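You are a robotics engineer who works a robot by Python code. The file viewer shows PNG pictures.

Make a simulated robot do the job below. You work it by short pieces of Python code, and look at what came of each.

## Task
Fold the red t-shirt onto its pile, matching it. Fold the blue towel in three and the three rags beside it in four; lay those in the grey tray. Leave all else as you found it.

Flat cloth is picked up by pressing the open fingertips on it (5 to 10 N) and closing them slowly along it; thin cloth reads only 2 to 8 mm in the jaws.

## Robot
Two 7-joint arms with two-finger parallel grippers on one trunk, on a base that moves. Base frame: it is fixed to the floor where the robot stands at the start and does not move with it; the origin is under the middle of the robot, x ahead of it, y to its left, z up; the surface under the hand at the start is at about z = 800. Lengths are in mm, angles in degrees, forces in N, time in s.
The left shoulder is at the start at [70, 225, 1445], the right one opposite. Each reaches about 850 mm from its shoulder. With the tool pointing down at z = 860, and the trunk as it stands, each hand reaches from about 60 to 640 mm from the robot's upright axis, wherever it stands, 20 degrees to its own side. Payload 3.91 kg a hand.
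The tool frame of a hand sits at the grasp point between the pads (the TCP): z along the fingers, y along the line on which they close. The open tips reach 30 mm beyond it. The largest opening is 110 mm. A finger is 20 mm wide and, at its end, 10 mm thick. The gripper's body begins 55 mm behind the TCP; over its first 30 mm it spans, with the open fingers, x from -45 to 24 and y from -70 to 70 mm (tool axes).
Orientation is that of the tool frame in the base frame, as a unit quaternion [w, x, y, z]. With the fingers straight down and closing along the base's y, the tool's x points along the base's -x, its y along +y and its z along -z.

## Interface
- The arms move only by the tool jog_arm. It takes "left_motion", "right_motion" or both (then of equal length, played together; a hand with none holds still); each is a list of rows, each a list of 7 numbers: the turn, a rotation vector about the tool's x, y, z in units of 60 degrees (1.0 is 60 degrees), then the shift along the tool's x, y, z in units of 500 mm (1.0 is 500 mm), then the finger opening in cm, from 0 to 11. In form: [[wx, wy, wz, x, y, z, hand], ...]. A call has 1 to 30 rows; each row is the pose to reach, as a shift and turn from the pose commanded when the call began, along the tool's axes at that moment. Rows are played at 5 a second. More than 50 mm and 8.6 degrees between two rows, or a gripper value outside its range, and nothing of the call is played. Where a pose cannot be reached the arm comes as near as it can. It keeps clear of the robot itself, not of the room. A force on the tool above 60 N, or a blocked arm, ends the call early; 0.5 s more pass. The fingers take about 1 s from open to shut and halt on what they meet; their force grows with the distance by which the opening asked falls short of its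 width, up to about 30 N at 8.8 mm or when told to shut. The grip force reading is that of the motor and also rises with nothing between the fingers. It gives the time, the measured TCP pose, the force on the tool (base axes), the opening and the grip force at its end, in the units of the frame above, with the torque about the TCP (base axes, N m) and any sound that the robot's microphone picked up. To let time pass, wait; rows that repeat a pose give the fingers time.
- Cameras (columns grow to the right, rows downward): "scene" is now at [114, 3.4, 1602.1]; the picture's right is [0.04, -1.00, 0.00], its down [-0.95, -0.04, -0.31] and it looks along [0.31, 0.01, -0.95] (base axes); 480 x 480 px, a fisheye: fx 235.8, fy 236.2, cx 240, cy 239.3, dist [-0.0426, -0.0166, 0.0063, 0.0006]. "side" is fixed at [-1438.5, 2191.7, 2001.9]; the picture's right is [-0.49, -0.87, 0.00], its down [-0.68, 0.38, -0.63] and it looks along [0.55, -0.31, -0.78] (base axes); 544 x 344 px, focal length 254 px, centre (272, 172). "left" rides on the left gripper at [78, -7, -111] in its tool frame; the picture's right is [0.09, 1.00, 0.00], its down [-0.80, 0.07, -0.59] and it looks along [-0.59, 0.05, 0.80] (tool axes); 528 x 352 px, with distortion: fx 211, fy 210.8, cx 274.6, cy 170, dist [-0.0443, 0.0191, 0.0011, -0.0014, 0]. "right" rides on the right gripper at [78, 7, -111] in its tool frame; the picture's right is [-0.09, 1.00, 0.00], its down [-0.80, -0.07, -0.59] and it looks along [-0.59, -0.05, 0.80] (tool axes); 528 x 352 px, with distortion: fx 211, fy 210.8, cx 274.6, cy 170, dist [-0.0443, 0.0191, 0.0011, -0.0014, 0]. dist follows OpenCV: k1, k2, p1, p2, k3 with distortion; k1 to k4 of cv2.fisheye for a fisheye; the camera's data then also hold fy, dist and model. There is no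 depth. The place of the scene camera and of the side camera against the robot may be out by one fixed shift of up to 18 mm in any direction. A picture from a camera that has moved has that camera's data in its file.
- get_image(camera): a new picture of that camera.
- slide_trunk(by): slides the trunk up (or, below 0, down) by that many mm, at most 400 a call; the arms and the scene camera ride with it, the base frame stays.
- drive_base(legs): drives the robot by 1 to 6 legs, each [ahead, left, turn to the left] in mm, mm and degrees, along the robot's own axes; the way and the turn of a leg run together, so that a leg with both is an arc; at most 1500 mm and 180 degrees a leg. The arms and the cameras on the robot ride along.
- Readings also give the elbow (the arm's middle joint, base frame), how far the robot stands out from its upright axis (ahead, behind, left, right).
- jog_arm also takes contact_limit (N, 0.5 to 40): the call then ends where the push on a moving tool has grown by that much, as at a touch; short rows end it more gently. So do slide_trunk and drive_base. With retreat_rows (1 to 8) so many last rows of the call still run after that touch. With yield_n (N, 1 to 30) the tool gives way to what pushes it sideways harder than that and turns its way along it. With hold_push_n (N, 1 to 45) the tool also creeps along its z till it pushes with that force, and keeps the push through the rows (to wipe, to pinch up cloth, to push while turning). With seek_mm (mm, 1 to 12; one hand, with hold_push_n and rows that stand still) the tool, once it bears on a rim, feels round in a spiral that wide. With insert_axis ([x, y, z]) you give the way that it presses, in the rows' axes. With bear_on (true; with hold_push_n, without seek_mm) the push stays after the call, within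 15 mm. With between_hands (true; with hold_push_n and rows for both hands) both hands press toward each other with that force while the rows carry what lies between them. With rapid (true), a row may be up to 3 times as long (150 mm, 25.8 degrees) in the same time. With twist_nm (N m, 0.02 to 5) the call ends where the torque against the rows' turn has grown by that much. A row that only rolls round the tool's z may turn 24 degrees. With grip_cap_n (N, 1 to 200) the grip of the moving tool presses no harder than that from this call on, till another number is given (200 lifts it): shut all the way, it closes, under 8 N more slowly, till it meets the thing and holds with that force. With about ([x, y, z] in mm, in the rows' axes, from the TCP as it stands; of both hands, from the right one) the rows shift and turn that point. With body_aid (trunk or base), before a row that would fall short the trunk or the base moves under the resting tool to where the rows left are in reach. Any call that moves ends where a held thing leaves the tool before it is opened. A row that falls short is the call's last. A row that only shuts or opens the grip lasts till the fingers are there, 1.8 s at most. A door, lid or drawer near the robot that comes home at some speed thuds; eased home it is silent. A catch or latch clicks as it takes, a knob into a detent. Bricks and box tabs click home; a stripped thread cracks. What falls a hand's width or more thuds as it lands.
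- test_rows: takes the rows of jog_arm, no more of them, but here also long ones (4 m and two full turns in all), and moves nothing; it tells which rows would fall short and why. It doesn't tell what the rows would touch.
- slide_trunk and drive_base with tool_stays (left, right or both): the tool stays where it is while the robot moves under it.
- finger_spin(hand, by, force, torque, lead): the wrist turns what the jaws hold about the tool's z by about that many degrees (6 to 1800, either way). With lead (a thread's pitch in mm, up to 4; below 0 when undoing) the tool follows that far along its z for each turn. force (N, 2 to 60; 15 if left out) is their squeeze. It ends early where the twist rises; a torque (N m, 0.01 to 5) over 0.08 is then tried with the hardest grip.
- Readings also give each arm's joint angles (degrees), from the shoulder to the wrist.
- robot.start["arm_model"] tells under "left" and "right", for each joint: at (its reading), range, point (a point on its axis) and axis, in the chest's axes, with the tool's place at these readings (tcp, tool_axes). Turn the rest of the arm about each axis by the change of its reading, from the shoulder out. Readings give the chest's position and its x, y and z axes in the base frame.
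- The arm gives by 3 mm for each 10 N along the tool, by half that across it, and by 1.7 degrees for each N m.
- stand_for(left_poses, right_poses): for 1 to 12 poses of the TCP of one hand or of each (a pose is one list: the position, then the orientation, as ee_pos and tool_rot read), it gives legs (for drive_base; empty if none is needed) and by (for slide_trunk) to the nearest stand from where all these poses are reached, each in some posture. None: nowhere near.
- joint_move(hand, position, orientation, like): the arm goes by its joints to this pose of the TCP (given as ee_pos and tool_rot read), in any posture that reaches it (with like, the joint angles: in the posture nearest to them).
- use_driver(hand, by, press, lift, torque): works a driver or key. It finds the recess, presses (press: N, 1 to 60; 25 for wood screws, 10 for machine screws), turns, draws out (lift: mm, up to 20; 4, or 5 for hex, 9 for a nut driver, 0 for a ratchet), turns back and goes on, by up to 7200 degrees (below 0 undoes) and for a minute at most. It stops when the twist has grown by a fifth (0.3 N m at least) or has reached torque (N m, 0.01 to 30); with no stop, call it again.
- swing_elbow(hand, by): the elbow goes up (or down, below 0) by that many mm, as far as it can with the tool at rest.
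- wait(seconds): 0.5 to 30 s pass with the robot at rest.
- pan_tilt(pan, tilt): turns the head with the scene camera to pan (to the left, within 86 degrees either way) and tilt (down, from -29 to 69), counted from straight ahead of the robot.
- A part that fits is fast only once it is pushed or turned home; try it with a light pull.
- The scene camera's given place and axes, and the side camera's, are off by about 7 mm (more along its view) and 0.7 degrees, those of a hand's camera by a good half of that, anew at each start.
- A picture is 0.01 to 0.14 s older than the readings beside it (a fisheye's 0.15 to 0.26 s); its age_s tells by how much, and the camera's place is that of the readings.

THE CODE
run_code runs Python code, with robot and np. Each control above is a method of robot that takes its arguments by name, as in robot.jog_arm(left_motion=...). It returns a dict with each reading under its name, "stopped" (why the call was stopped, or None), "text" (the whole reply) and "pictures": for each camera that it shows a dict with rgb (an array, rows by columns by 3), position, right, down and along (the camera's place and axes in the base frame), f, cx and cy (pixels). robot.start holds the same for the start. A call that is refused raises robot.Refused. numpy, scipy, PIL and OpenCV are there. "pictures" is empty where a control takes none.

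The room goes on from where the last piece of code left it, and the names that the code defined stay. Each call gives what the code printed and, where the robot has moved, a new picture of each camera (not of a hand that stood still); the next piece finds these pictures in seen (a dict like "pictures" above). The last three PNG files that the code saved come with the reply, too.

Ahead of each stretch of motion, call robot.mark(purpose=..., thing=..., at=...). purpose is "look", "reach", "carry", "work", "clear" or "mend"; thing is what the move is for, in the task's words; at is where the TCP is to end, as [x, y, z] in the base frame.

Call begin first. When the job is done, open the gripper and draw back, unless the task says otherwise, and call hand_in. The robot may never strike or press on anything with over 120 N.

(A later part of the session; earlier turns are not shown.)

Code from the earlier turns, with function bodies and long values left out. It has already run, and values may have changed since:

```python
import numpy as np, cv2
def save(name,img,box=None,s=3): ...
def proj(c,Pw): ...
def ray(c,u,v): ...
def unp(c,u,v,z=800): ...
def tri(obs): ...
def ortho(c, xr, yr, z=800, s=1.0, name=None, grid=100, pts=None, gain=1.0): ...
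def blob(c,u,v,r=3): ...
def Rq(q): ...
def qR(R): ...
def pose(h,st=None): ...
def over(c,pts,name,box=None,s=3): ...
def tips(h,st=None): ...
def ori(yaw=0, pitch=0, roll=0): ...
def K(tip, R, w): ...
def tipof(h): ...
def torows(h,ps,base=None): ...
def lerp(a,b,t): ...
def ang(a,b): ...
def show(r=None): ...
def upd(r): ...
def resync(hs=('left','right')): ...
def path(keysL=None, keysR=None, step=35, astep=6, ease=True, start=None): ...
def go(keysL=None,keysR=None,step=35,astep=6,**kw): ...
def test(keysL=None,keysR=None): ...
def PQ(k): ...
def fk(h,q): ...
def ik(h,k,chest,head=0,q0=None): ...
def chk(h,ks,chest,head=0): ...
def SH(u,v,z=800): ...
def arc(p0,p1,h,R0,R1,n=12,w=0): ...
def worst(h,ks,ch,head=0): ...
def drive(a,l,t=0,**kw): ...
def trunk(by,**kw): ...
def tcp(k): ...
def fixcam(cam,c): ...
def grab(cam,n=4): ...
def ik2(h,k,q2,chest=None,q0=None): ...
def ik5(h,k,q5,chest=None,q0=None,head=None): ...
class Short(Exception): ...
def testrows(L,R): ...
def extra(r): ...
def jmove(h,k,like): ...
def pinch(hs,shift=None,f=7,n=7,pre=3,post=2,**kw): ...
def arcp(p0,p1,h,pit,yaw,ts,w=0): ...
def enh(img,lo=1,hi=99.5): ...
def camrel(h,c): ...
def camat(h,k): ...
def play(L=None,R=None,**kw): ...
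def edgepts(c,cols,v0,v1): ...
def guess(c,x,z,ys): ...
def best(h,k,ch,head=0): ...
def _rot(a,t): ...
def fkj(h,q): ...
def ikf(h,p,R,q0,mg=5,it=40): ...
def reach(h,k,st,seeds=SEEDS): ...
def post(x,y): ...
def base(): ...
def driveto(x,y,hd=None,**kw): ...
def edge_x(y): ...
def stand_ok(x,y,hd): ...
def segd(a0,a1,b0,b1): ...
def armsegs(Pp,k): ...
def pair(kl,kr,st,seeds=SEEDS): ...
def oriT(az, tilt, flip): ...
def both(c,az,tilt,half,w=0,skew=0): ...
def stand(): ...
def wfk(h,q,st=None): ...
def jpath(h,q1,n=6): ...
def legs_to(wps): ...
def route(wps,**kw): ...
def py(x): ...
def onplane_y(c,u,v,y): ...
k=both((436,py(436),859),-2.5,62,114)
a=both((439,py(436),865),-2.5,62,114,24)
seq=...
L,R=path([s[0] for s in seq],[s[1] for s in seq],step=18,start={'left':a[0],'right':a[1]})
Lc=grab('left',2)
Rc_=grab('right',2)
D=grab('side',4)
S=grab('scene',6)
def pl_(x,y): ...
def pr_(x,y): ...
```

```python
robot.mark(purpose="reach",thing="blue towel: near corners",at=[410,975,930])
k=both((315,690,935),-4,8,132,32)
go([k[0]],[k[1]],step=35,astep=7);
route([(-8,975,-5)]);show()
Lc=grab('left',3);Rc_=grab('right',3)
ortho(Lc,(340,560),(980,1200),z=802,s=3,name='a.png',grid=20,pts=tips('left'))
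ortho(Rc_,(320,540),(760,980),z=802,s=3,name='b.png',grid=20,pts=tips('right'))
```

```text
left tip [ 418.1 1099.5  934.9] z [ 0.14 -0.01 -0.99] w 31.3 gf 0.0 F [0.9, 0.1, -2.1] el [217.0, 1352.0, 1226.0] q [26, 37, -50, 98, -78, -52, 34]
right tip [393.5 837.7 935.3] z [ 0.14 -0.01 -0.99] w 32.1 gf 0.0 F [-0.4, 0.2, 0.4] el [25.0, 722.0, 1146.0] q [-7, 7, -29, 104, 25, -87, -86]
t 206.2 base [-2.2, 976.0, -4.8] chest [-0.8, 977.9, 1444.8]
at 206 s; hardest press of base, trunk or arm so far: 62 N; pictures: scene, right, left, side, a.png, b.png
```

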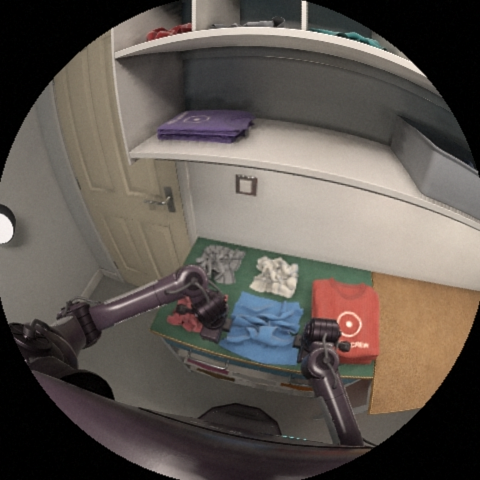

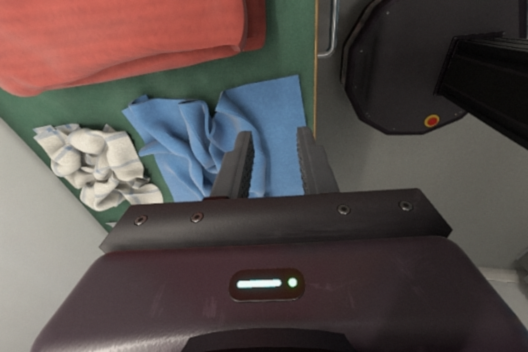

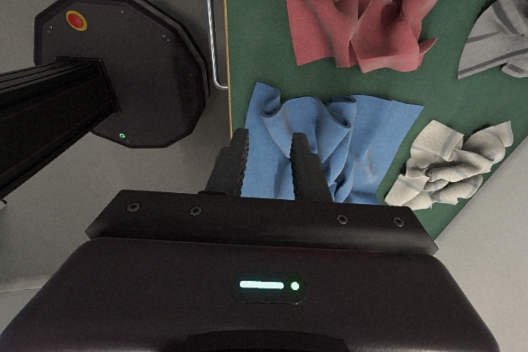

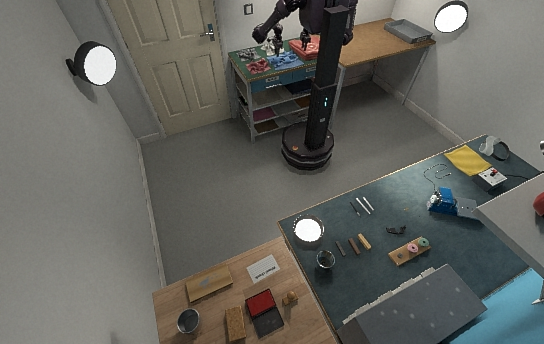

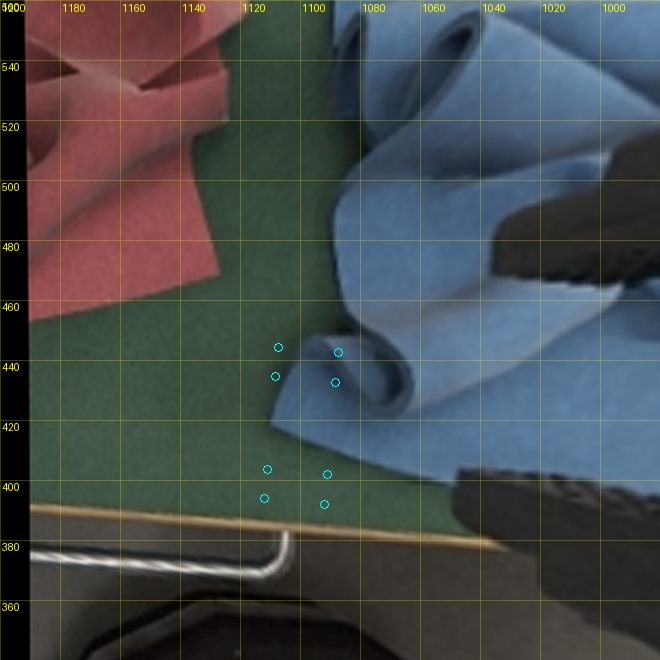

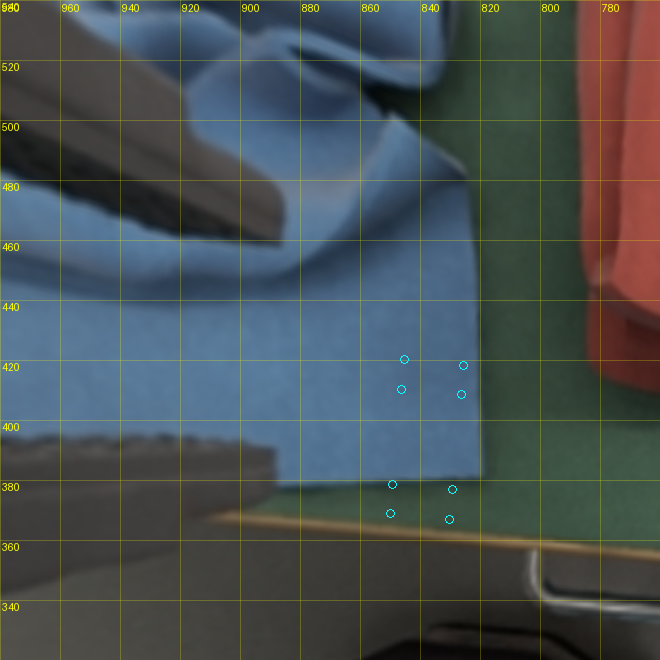

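```python
def uv(az): a=np.radians(az);return np.array([np.cos(a),np.sin(a),0]),np.array([-np.sin(a),np.cos(a),0])
def Z(p,z): return np.array([p[0],p[1],z],float)
f,n=uv(-20);cL=np.array([418,1109,0.]);P0=cL+10*f-11*n
f2,n2=uv(1);cR=np.array([381,820,0.]);PR=cR+25*f2+12*n2
kl=[K(Z(P0-24*f,850),oriT(-20,0,-1),2),K(Z(P0-24*f,808),oriT(-20,0,-1),2),K(Z(P0,807),oriT(-20,0,-1),2),K(Z(P0+15*f,807),oriT(-20,0,-1),31)]
kr=[K(Z(PR,860),oriT(1,0,1),31),K(Z(PR,825),oriT(1,0,1),31),K(Z(PR,812),oriT(1,0,1),31),K(Z(PR,808),oriT(1,0,1),31)]
L,R=path(kl[:2],kr[:2],step=30);L2,R2=path(kl[2:],kr[2:],step=8,start={'left':L[-1],'right':R[-1]})
play(L+L2+[L2[-1]],R+R2+[R2[-1]]);show()
Lc=grab('left',2);Rc_=grab('right',3)
save('a.png',Lc['rgb'],(170,70,400,200),4);save('b.png',Rc_['rgb'],(150,70,380,200),4)
```

```text
left tip [ 437.4 1089.1  807.6] z [ 0.  0. -1.] w 30.8 gf 0.2 F [-0.6, 0.4, -1.9] el [244.0, 1292.0, 1210.0] q [31, 25, -61, 65, -57, -43, -3]
right tip [405.8 832.3 808.5] z [ 0.  0. -1.] w 32.1 gf 0.1 F [-0.3, 0.8, -1.1] el [68.0, 772.0, 1146.0] q [0, -4, -16, 73, 13, -74, -92]
t 209.7 base [-2.3, 976.0, -4.8] chest [-0.8, 976.7, 1444.8]
at 210 s; hardest press of base, trunk or arm so far: 62 N; pictures: scene, right, left, side, a.png, b.png
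```

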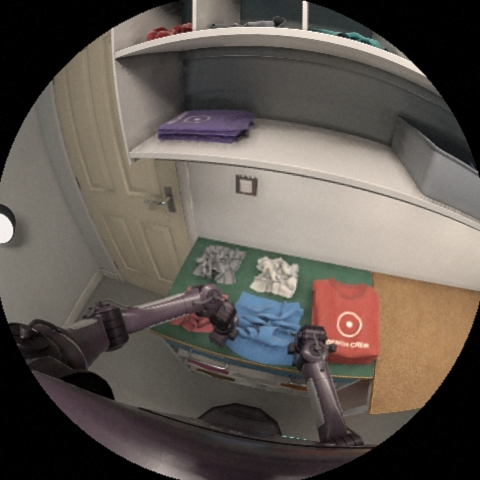

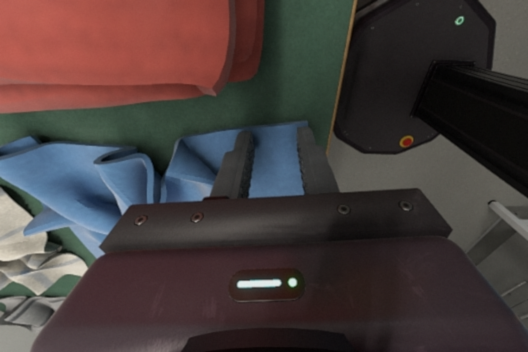

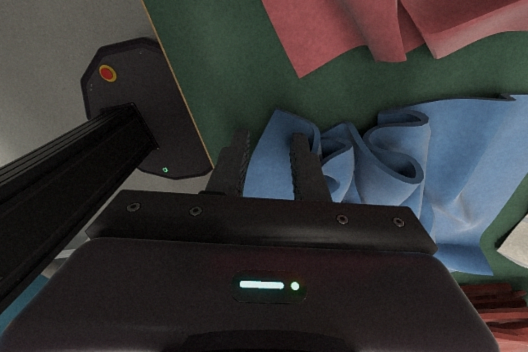

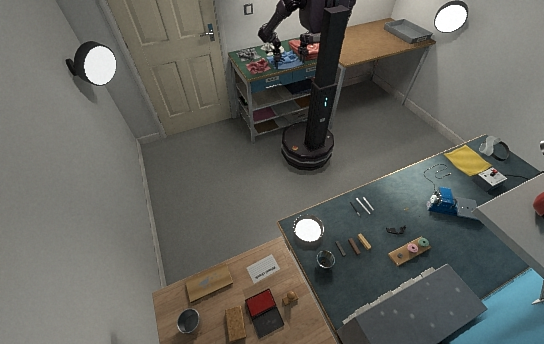

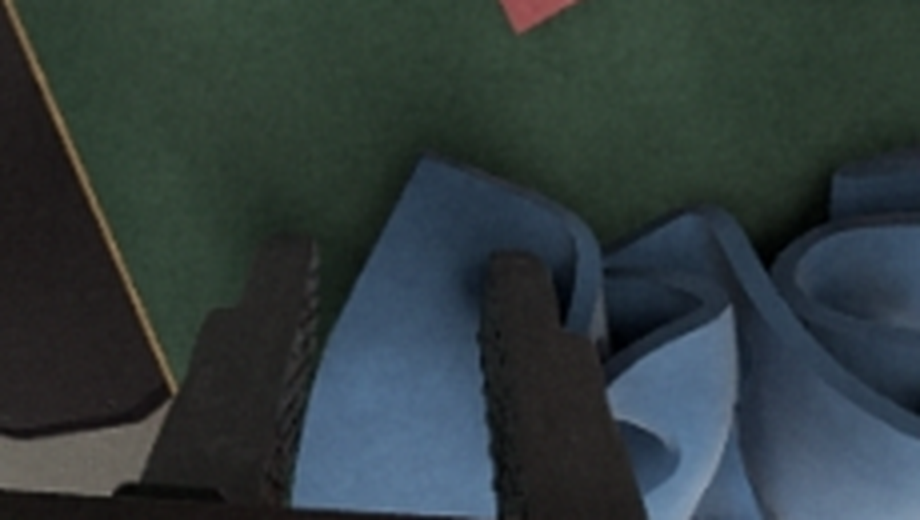

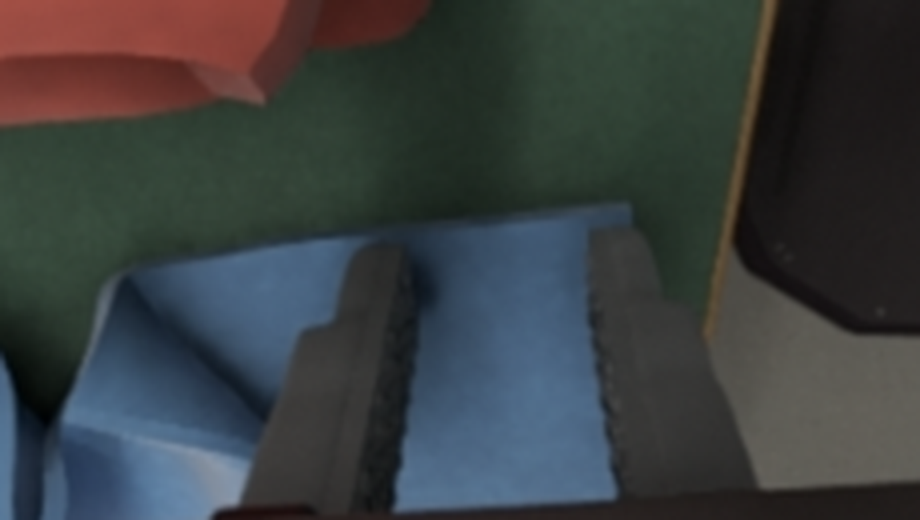

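```python
ortho(Lc,(380,500),(1020,1140),z=803,s=5,name='a.png',grid=20,pts=tips('left'),gain=1.8)
ortho(Rc_,(340,460),(790,910),z=803,s=5,name='b.png',grid=20,pts=tips('right'),gain=1.5)
```

```text
at 210 s; hardest press of base, trunk or arm so far: 62 N; pictures: a.png, b.png
```

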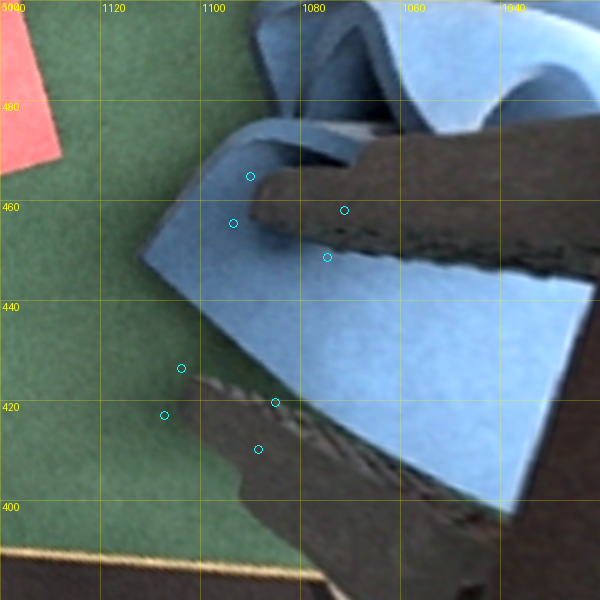

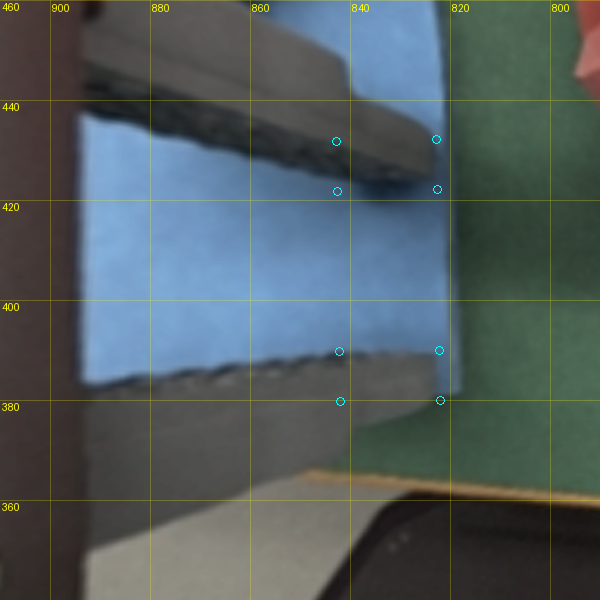

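```python
robot.mark(purpose="work",thing="blue towel: pinch both corners",at=[430,960,833])
go([K((443.6,1098,806),oriT(-40,2,-1),31)],[K((387.5,832,806),oriT(1,2,1),31)],step=10)
f,n=uv(-40);f2,n2=uv(1)
pinch(['left','right'],{'left':f*13,'right':f2*13},f=7,n=6,pre=4,grip_cap_n=25);show()
Lc=grab('left',2);Rc_=grab('right',3)
save('a.png',enh(Lc['rgb'][70:200,170:400]),None,3);save('b.png',enh(Rc_['rgb'][70:200,150:380]),None,3)
```

```text
left tip [ 453.5 1088.5  804.2] z [ 0.03 -0.02 -1.  ] w 2.7 gf 30.1 F [-0.8, -1.6, 4.4] el [259.0, 1291.0, 1221.0] q [35, 25, -67, 62, -54, -36, -22]
right tip [400.2 830.6 805.1] z [ 0.03 -0.   -1.  ] w 4.6 gf 25.7 F [-4.0, 0.1, 8.0] el [59.0, 768.0, 1145.0] q [-1, -3, -17, 74, 13, -71, -91]
t 214.7 base [-2.3, 975.9, -4.8] chest [-3.6, 976.1, 1444.8]
at 215 s; hardest press of base, trunk or arm so far: 62 N; pictures: scene, right, left, side, a.png, b.png
```

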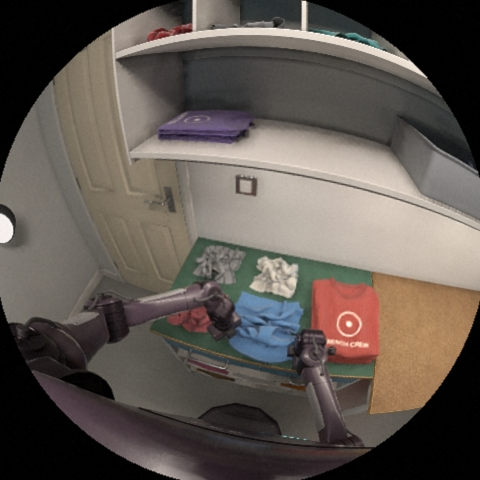

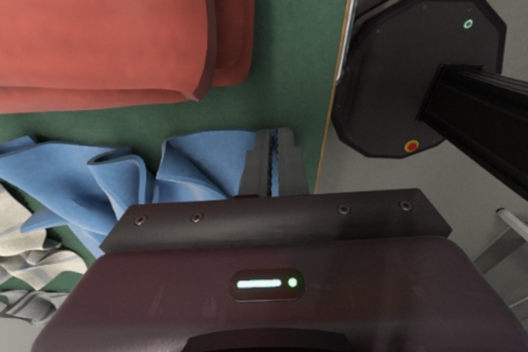

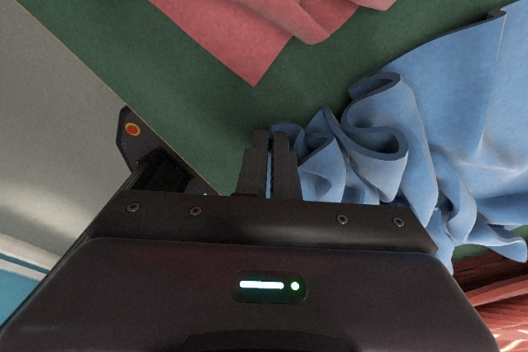

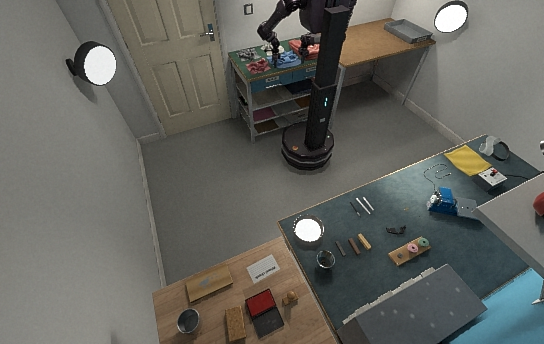

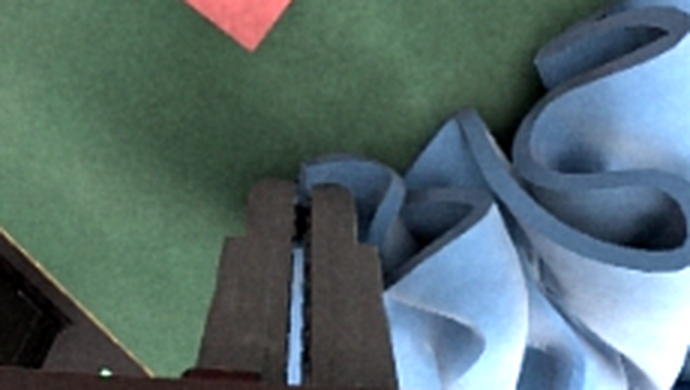

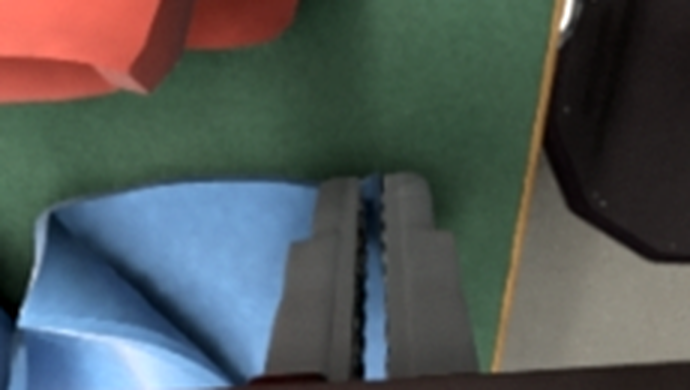

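```python
robot.mark(purpose="carry",thing="blue towel to the table",at=[480,940,1200])
k0=(K((448,1092,830),oriT(-30,5,-1),0),K((402,830,830),oriT(-2,5,1),0))
seq=[k0,both((425,960,900),-8,20,133),both((450,950,1030),-5,45,134),both((500,940,1180),-5,68,134)]
go([s[0] for s in seq],[s[1] for s in seq],step=32);show()
D=grab('side',3);save('a.png',D['rgb'],(225,0,345,85),8)
```

```text
left tip [ 512.6 1074.7 1176.2] z [ 0.92 -0.08 -0.38] w 2.4 gf 29.8 F [-1.1, -1.1, -2.7] el [274.0, 1392.0, 1323.0] q [57, 49, -111, 128, 79, -63, -62]
right tip [ 487.6  805.3 1175.9] z [ 0.92 -0.08 -0.37] w 2.7 gf 20.0 F [-1.5, 3.0, 0.5] el [5.0, 652.0, 1162.0] q [-10, 21, -40, 130, 50, -42, -98]
t 219.5 base [-2.3, 976.0, -4.8] chest [-1.6, 976.5, 1444.8]
at 221 s; hardest press of base, trunk or arm so far: 62 N; pictures: scene, right, left, side, a.png
```

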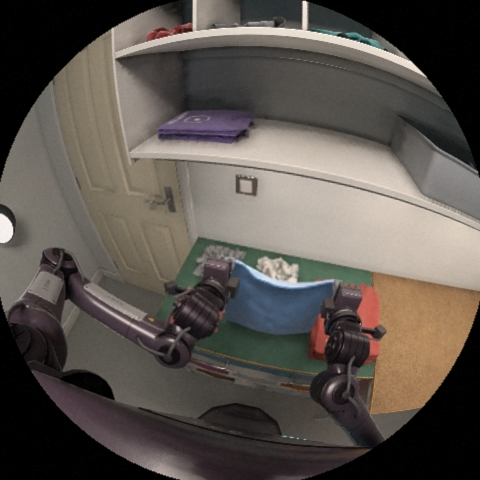

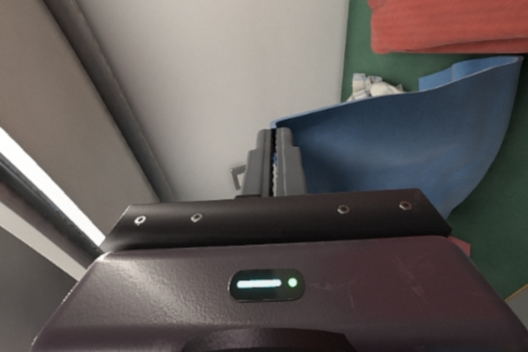

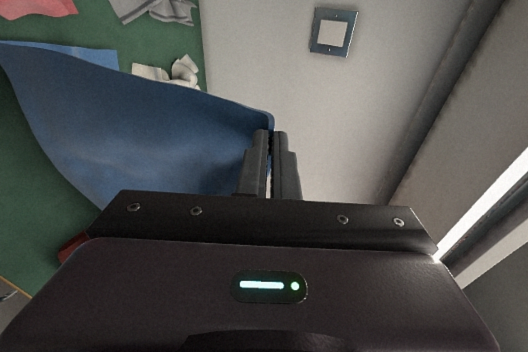

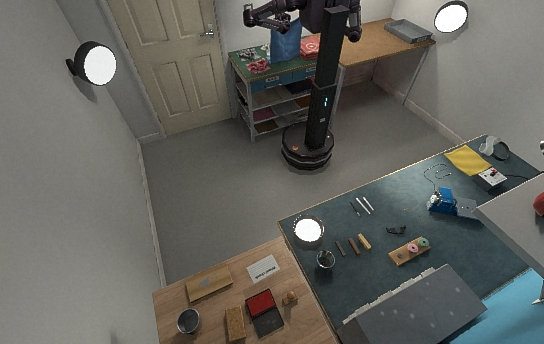

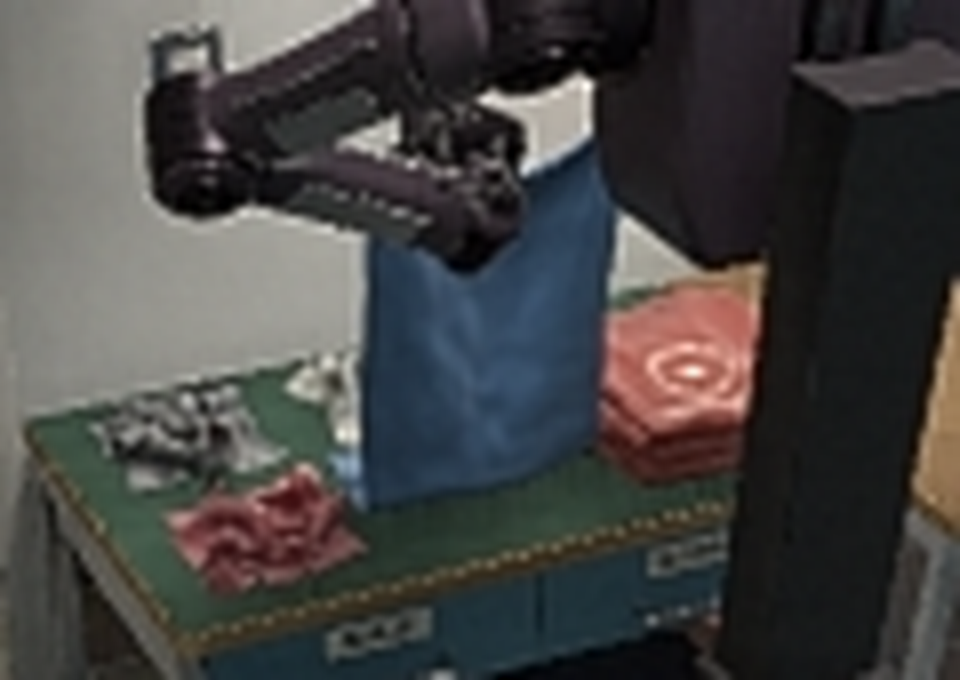

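```python
seq=[both((515,948,1260),-5,78,134),both((520,948,1345),-5,84,134)]
go([s[0] for s in seq],[s[1] for s in seq],step=30);show()
print([unp(D,u,v,800).round() for u,v in[(280,220),(490,135),(400,170)]])
```

```text
left tip [ 531.8 1082.4 1345.2] z [ 0.99 -0.08 -0.11] w 2.4 gf 29.7 F [-1.6, -0.9, -3.4] el [233.0, 1376.0, 1258.0] q [34, 44, -69, 139, 80, -56, -96]
right tip [ 508.1  813.7 1345.2] z [ 0.99 -0.09 -0.1 ] w 2.7 gf 19.1 F [-0.1, 3.4, 0.6] el [79.1, 702.0, 1150.0] q [4, 10, -43, 138, 61, -42, -121]
t 223.1 base [-2.3, 976.0, -4.8] chest [-1.4, 976.6, 1444.8]
[array([-898., 1842.,  800.]), array([-1039.,   251.,   800.]), array([-961., 1029.,  800.])]
at 223 s; hardest press of base, trunk or arm so far: 62 N; pictures: scene, right, left, side
```

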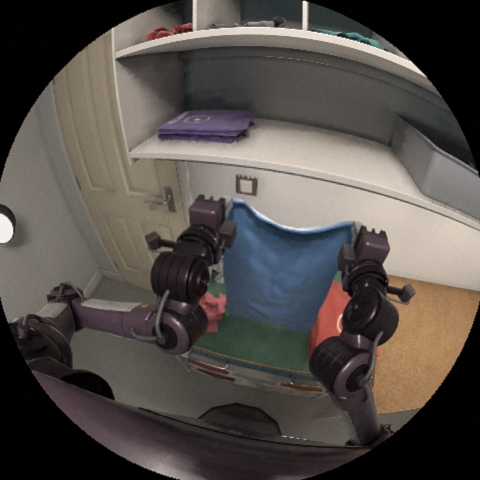

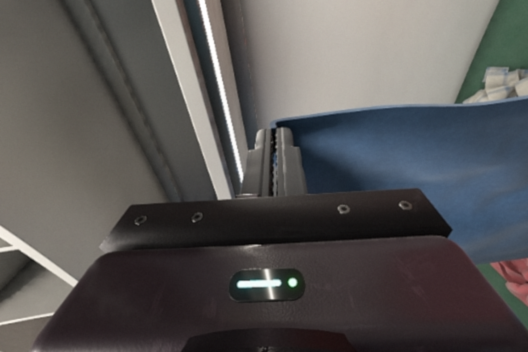

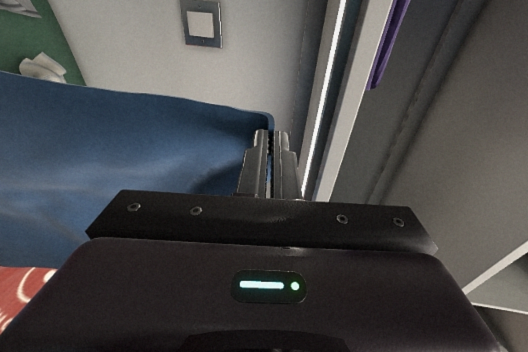

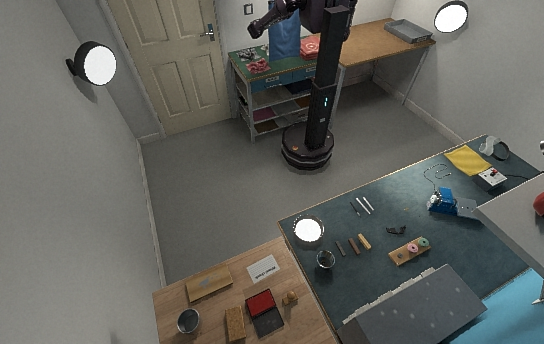

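```python
S=grab('scene',3);D=grab('side',3)
def onplane_x(c,u,v,x):
    d=ray(c,u,v);p=np.asarray(c['position']);return p+d*(x-p[0])/d[0]
print([onplane_x(S,262,324,x).round() for x in(520,540,560)],[onplane_x(D,285,56.5,x).round() for x in(520,540,560)])
route([(-200,993,-5),(-250,120,-5)]);show()
S=grab('scene',3);D=grab('side',3);save('a.png',D['rgb'],(300,0,440,100),7)
```

```text
[array([520., 974., 820.]), array([540., 973., 776.]), array([560., 972., 733.])] [array([520., 961., 839.]), array([540., 948., 827.]), array([560., 936., 815.])]
left tip [ 277.5  217.  1345.1] z [ 0.99 -0.1  -0.11] w 2.4 gf 29.6 F [-0.9, -0.4, -3.2] el [-17.0, 515.0, 1258.0] q [34, 44, -69, 139, 80, -56, -96]
right tip [ 250.7  -50.6 1345. ] z [ 0.99 -0.1  -0.1 ] w 2.7 gf 19.9 F [-1.7, 3.4, 1.2] el [-179.0, -156.0, 1149.0] q [4, 10, -43, 138, 61, -42, -121]
t 235.4 base [-260.9, 120.7, -5.5] chest [-256.8, 118.6, 1444.8]
at 238 s; hardest press of base, trunk or arm so far: 62 N; pictures: scene, right, left, side, a.png
```

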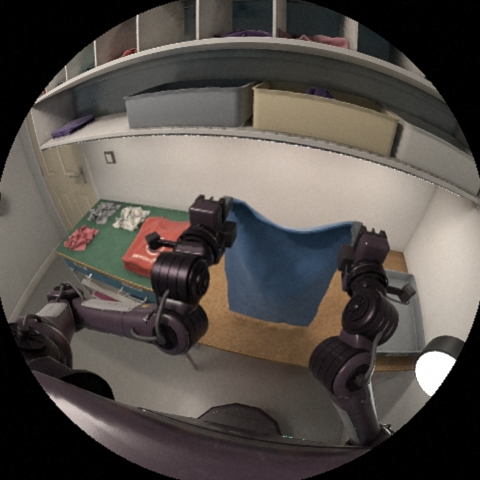

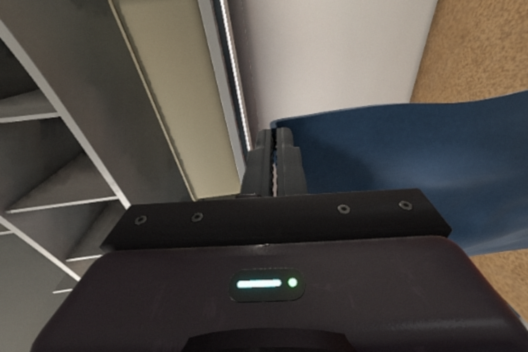

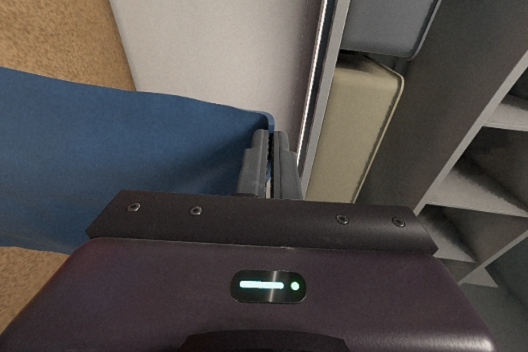

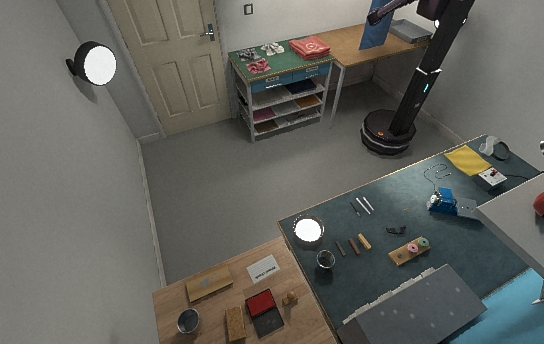

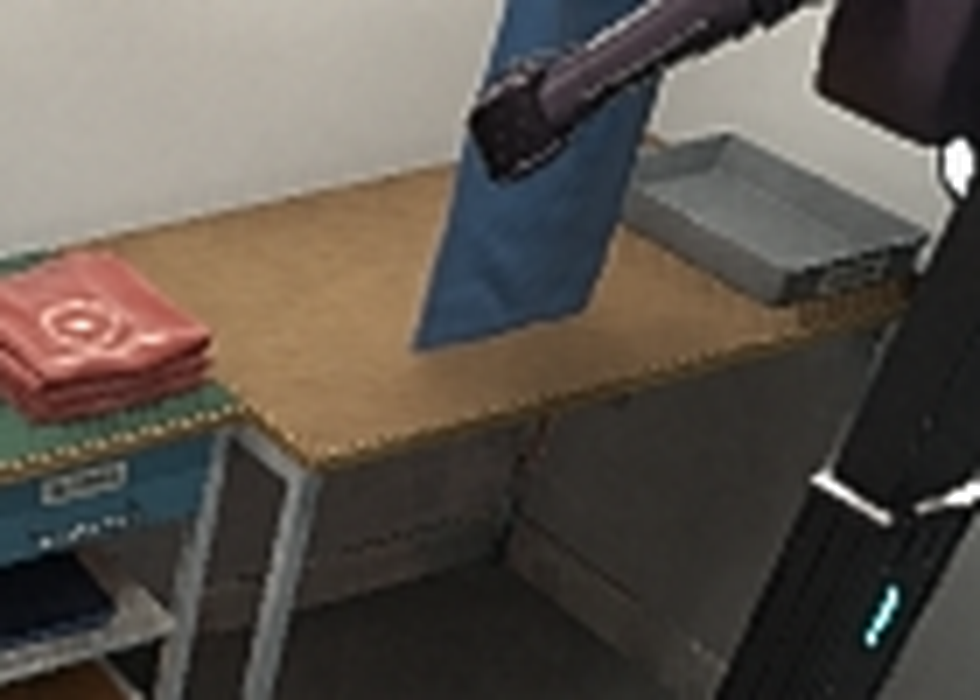

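```python
robot.mark(purpose="work",thing="blue towel: lay out and fold the first third",at=[430,70,850])
AZ=-5.;fT,nT=uv(AZ);OT=np.array([264.,83,0])
def T(a,z,b=0): return OT+fT*a+nT*b+np.array([0,0,z])
seq=[both(T(18,1312),AZ,80,137),both(T(75,1262),AZ,76,138),both(T(170,1168),AZ,68,138),both(T(275,1062),AZ,55,138)]
go([s[0] for s in seq],[s[1] for s in seq],step=28);show()
driveto(60,101,-5,tool_stays='both');show()
S=grab('scene');ortho(S,(150,750),(-200,350),z=804,s=1.4,name='a.png',grid=50)
```

```text
left tip [ 550.1  197.3 1061.7] z [ 0.82 -0.07 -0.57] w 2.4 gf 30.6 F [0.0, -1.0, -1.4] el [48.0, 378.0, 1242.0] q [43, 15, -43, 55, -3, -37, -43]
right tip [ 525.5  -78.4 1062.1] z [ 0.82 -0.07 -0.57] w 2.7 gf 19.2 F [-1.0, 1.7, 0.6] el [-16.0, -116.0, 1218.0] q [37, -2, -19, 52, 8, -35, -77]
t 242.1 base [-260.9, 120.6, -5.5] chest [-253.5, 118.4, 1445.0]
left tip [ 549.5  196.9 1062.6] z [ 0.82 -0.07 -0.58] w 2.4 gf 29.6 F [1.0, -0.9, -0.8] el [220.0, 515.0, 1231.0] q [14, 46, -69, 120, 49, -56, -59]
right tip [ 524.3  -79.4 1063.5] z [ 0.82 -0.07 -0.57] w 2.7 gf 19.1 F [-0.2, 2.4, 0.3] el [26.0, -210.0, 1166.0] q [-17, 19, -33, 121, 36, -44, -89]
t 249.3 base [50.4, 100.5, -5.0] chest [55.3, 101.3, 1444.8]
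at 250 s; hardest press of base, trunk or arm so far: 62 N; pictures: scene, right, left, side, a.png
```

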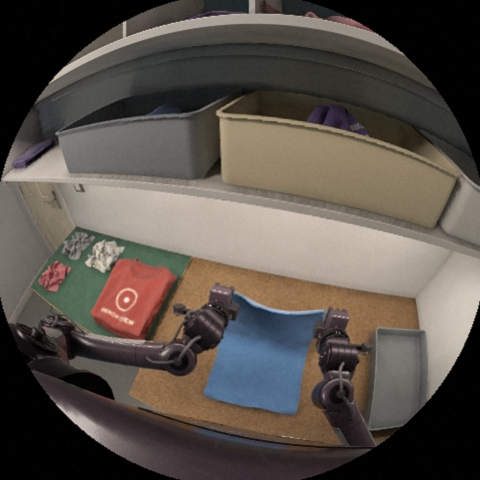

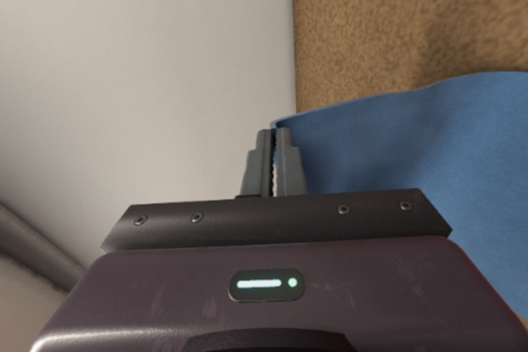

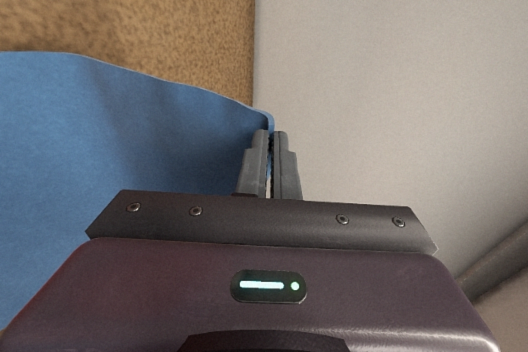

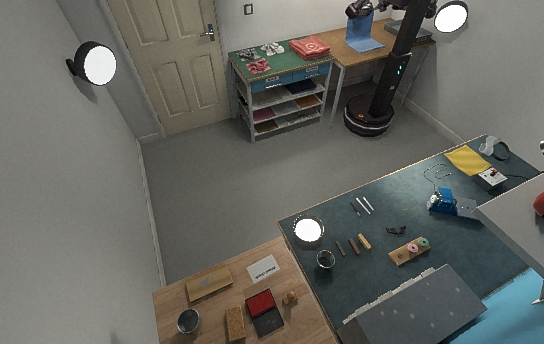

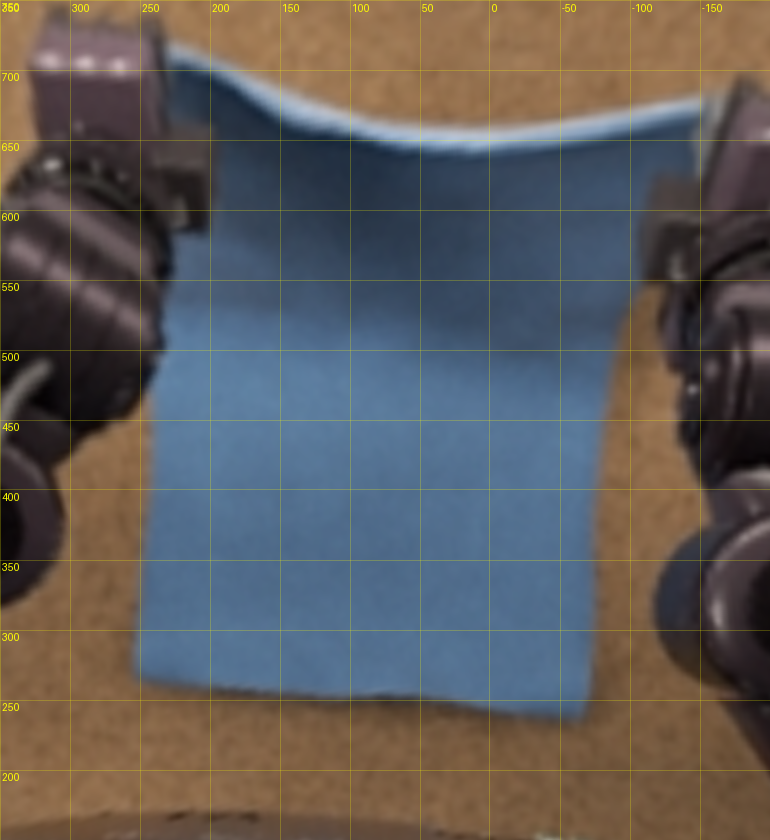

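```python
seq=[both(T(335,1000,2),AZ,50,139),both(T(378,950,3),AZ,42,139),both(T(372,938,3),AZ,42,139),both(T(320,918,3),AZ,45,139),both(T(265,875,3),AZ,47,139),both(T(228,835,3),AZ,48,139)]
go([s[0] for s in seq],[s[1] for s in seq],step=24);show()
S=grab('scene');ortho(S,(150,750),(-200,350),z=806,s=1.4,name='a.png',grid=50)
```

```text
left tip [504.7 204.5 834.4] z [ 0.74 -0.07 -0.67] w 2.4 gf 29.3 F [-0.5, -1.9, -0.5] el [182.0, 458.0, 1181.0] q [4, 32, -69, 83, 37, -32, -43]
right tip [480.5 -72.1 834.2] z [ 0.74 -0.06 -0.67] w 2.7 gf 19.5 F [-0.9, 1.9, 1.8] el [30.0, -175.0, 1156.0] q [-17, 12, -32, 84, 25, -20, -74]
t 254.4 base [50.3, 100.5, -5.0] chest [55.1, 101.2, 1444.4]
at 254 s; hardest press of base, trunk or arm so far: 62 N; pictures: scene, right, left, side, a.png
```

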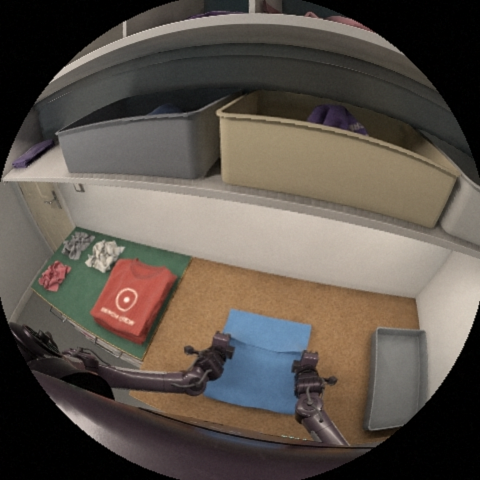

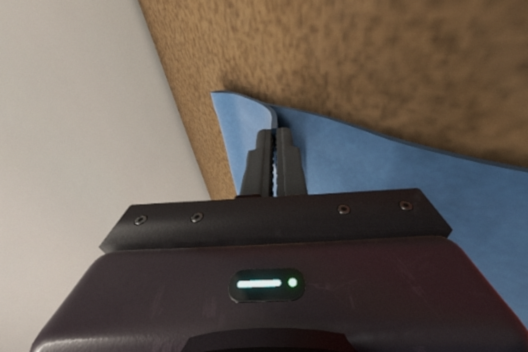

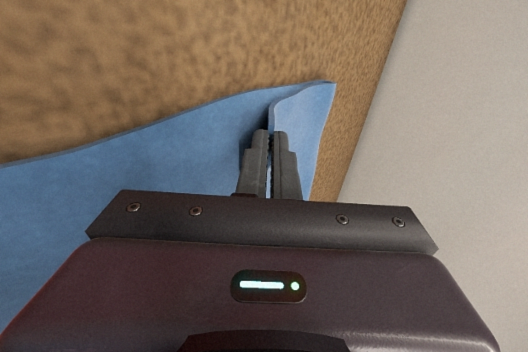

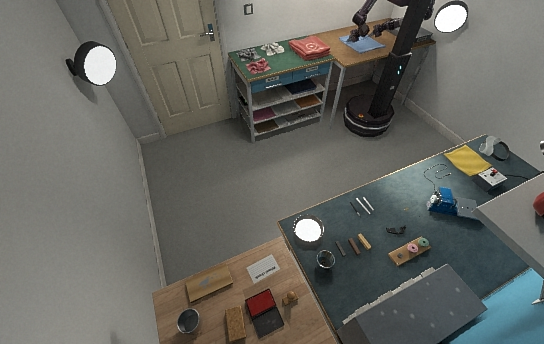

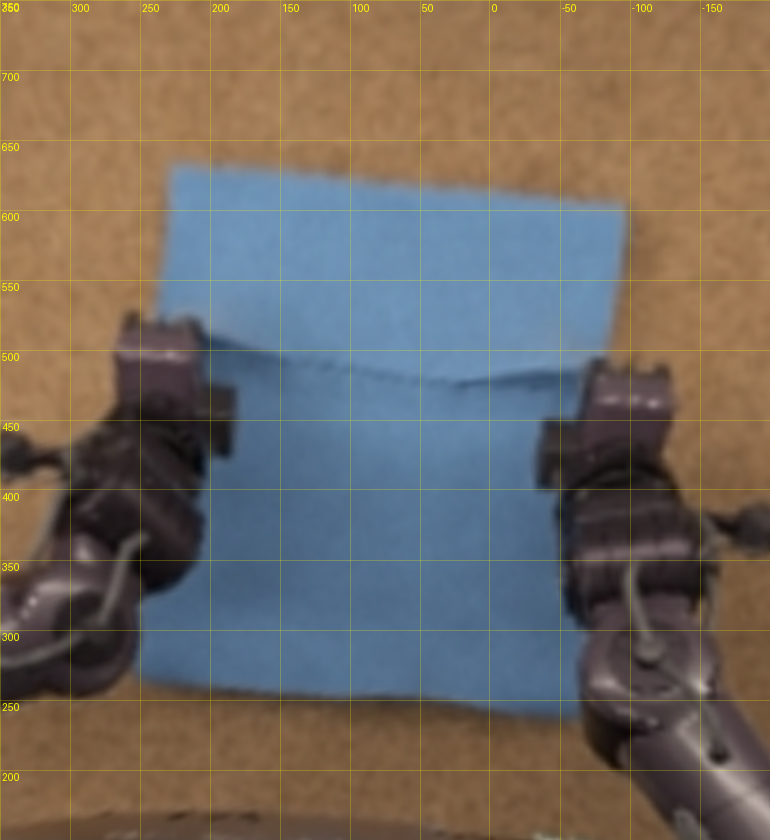

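```python
k=both(T(192,820,4),AZ,48,142)
go([k[0]],[k[1]],step=14)
robot.mark(purpose="clear",thing="blue towel",at=[300,90,900])
a=both(T(195,825,4),AZ,48,142,16)
seq=[both(T(165,830,4),AZ,48,142,16),both(T(120,865,5),AZ,35,144,24),both(T(20,885,7),AZ,5,146,31)]
L,R=path([s[0] for s in seq],[s[1] for s in seq],step=26,start={'left':a[0],'right':a[1]})
play([a[0]]*4+L,[a[1]]*4+R);show()
S=grab('scene');ortho(S,(150,750),(-200,350),z=806,s=1.4,name='a.png',grid=50)
Lc=grab('left',3);Rc_=grab('right',3)
ortho(Lc,(220,660),(130,310),z=805,s=2,name='b.png',grid=20,pts=tips('left'))
ortho(Rc_,(200,640),(-130,50),z=805,s=2,name='c.png',grid=20,pts=tips('right'))
```

```text
left tip [296.7 234.1 884.9] z [ 0.09 -0.01 -1.  ] w 31.6 gf 0.2 F [0.4, 1.0, -0.3] el [57.0, 491.0, 1213.0] q [-27, 35, -29, 118, -29, -70, -20]
right tip [271.  -57.8 884.7] z [ 0.08 -0.01 -1.  ] w 29.7 gf 0.0 F [-0.8, 1.2, 0.0] el [-63.0, -191.0, 1201.0] q [-36, 16, -28, 117, 24, -72, -82]
t 259.7 base [50.3, 100.5, -5.0] chest [53.5, 101.5, 1445.0]
at 260 s; hardest press of base, trunk or arm so far: 62 N; pictures: scene, right, left, side, a.png, b.png, c.png
```

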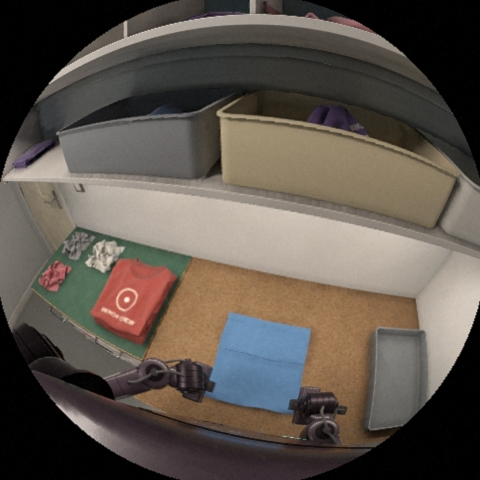

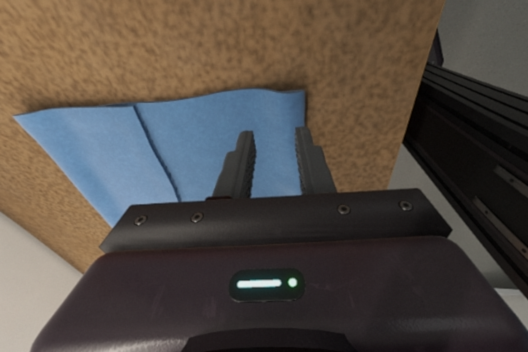

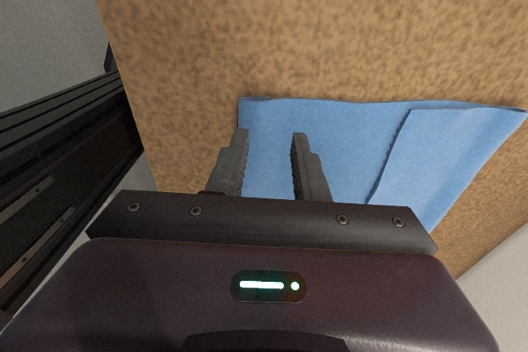

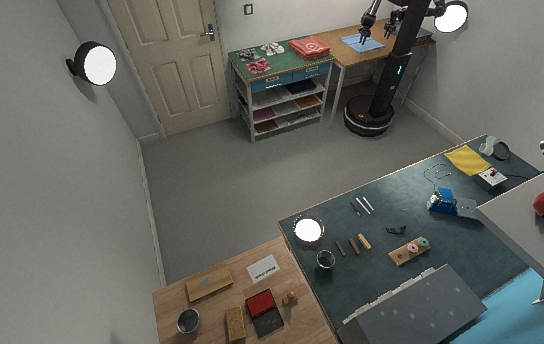

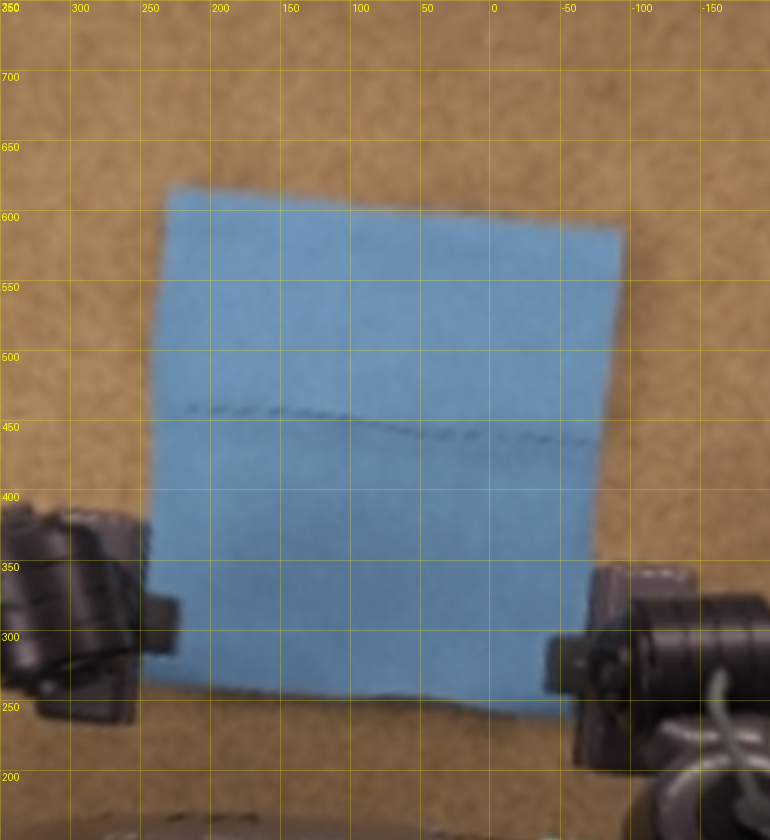

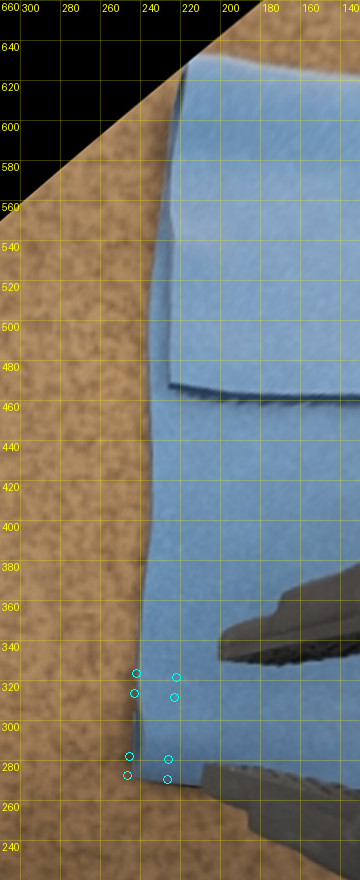

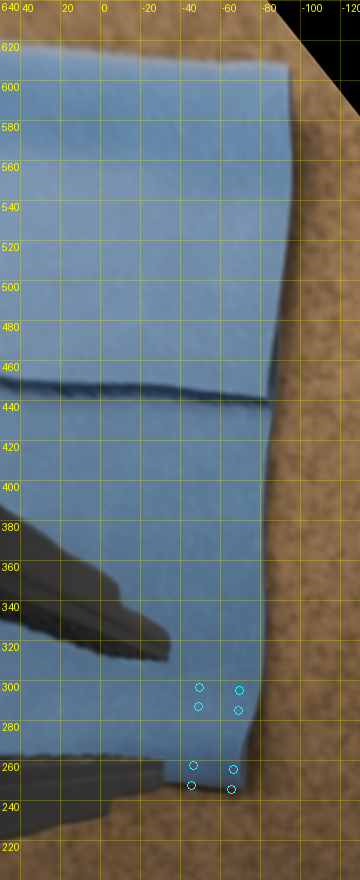

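```python
robot.mark(purpose="reach",thing="blue towel: near corners",at=[265,85,835])
trunk(-62)
go([K((275.5,229,815),oriT(AZ,2,-1),31),K((275.5,229,807),oriT(AZ,2,-1),31)],[K((252.5,-59,815),oriT(AZ,2,1),31),K((252.5,-59,807),oriT(AZ,2,1),31)],step=14)
robot.mark(purpose="work",thing="blue towel: fold the last third",at=[570,60,850])
pinch(['left','right'],{'left':fT*13,'right':fT*13},f=7,n=6,pre=4,grip_cap_n=25);show()
Lc=grab('left',2);Rc_=grab('right',3)
save('a.png',enh(Lc['rgb'][70:200,170:400]),None,2);save('b.png',enh(Rc_['rgb'][70:200,150:380]),None,2)
```

```text
left tip [286.8 227.6 806.1] z [ 0.03 -0.   -1.  ] w 0.0 gf 6.2 F [-4.9, 0.3, 5.9] el [52.0, 470.0, 1139.0] q [-27, 30, -27, 113, -32, -71, -20]
right tip [263.  -59.1 806.1] z [ 0.04 -0.   -1.  ] w 0.0 gf 5.1 F [-3.7, 1.0, 6.9] el [-64.0, -171.0, 1136.0] q [-37, 12, -25, 114, 21, -73, -83]
t 265.1 base [50.2, 100.5, -5.0] chest [51.1, 101.5, 1382.7]
at 265 s; hardest press of base, trunk or arm so far: 62 N; pictures: scene, right, left, side, a.png, b.png
```

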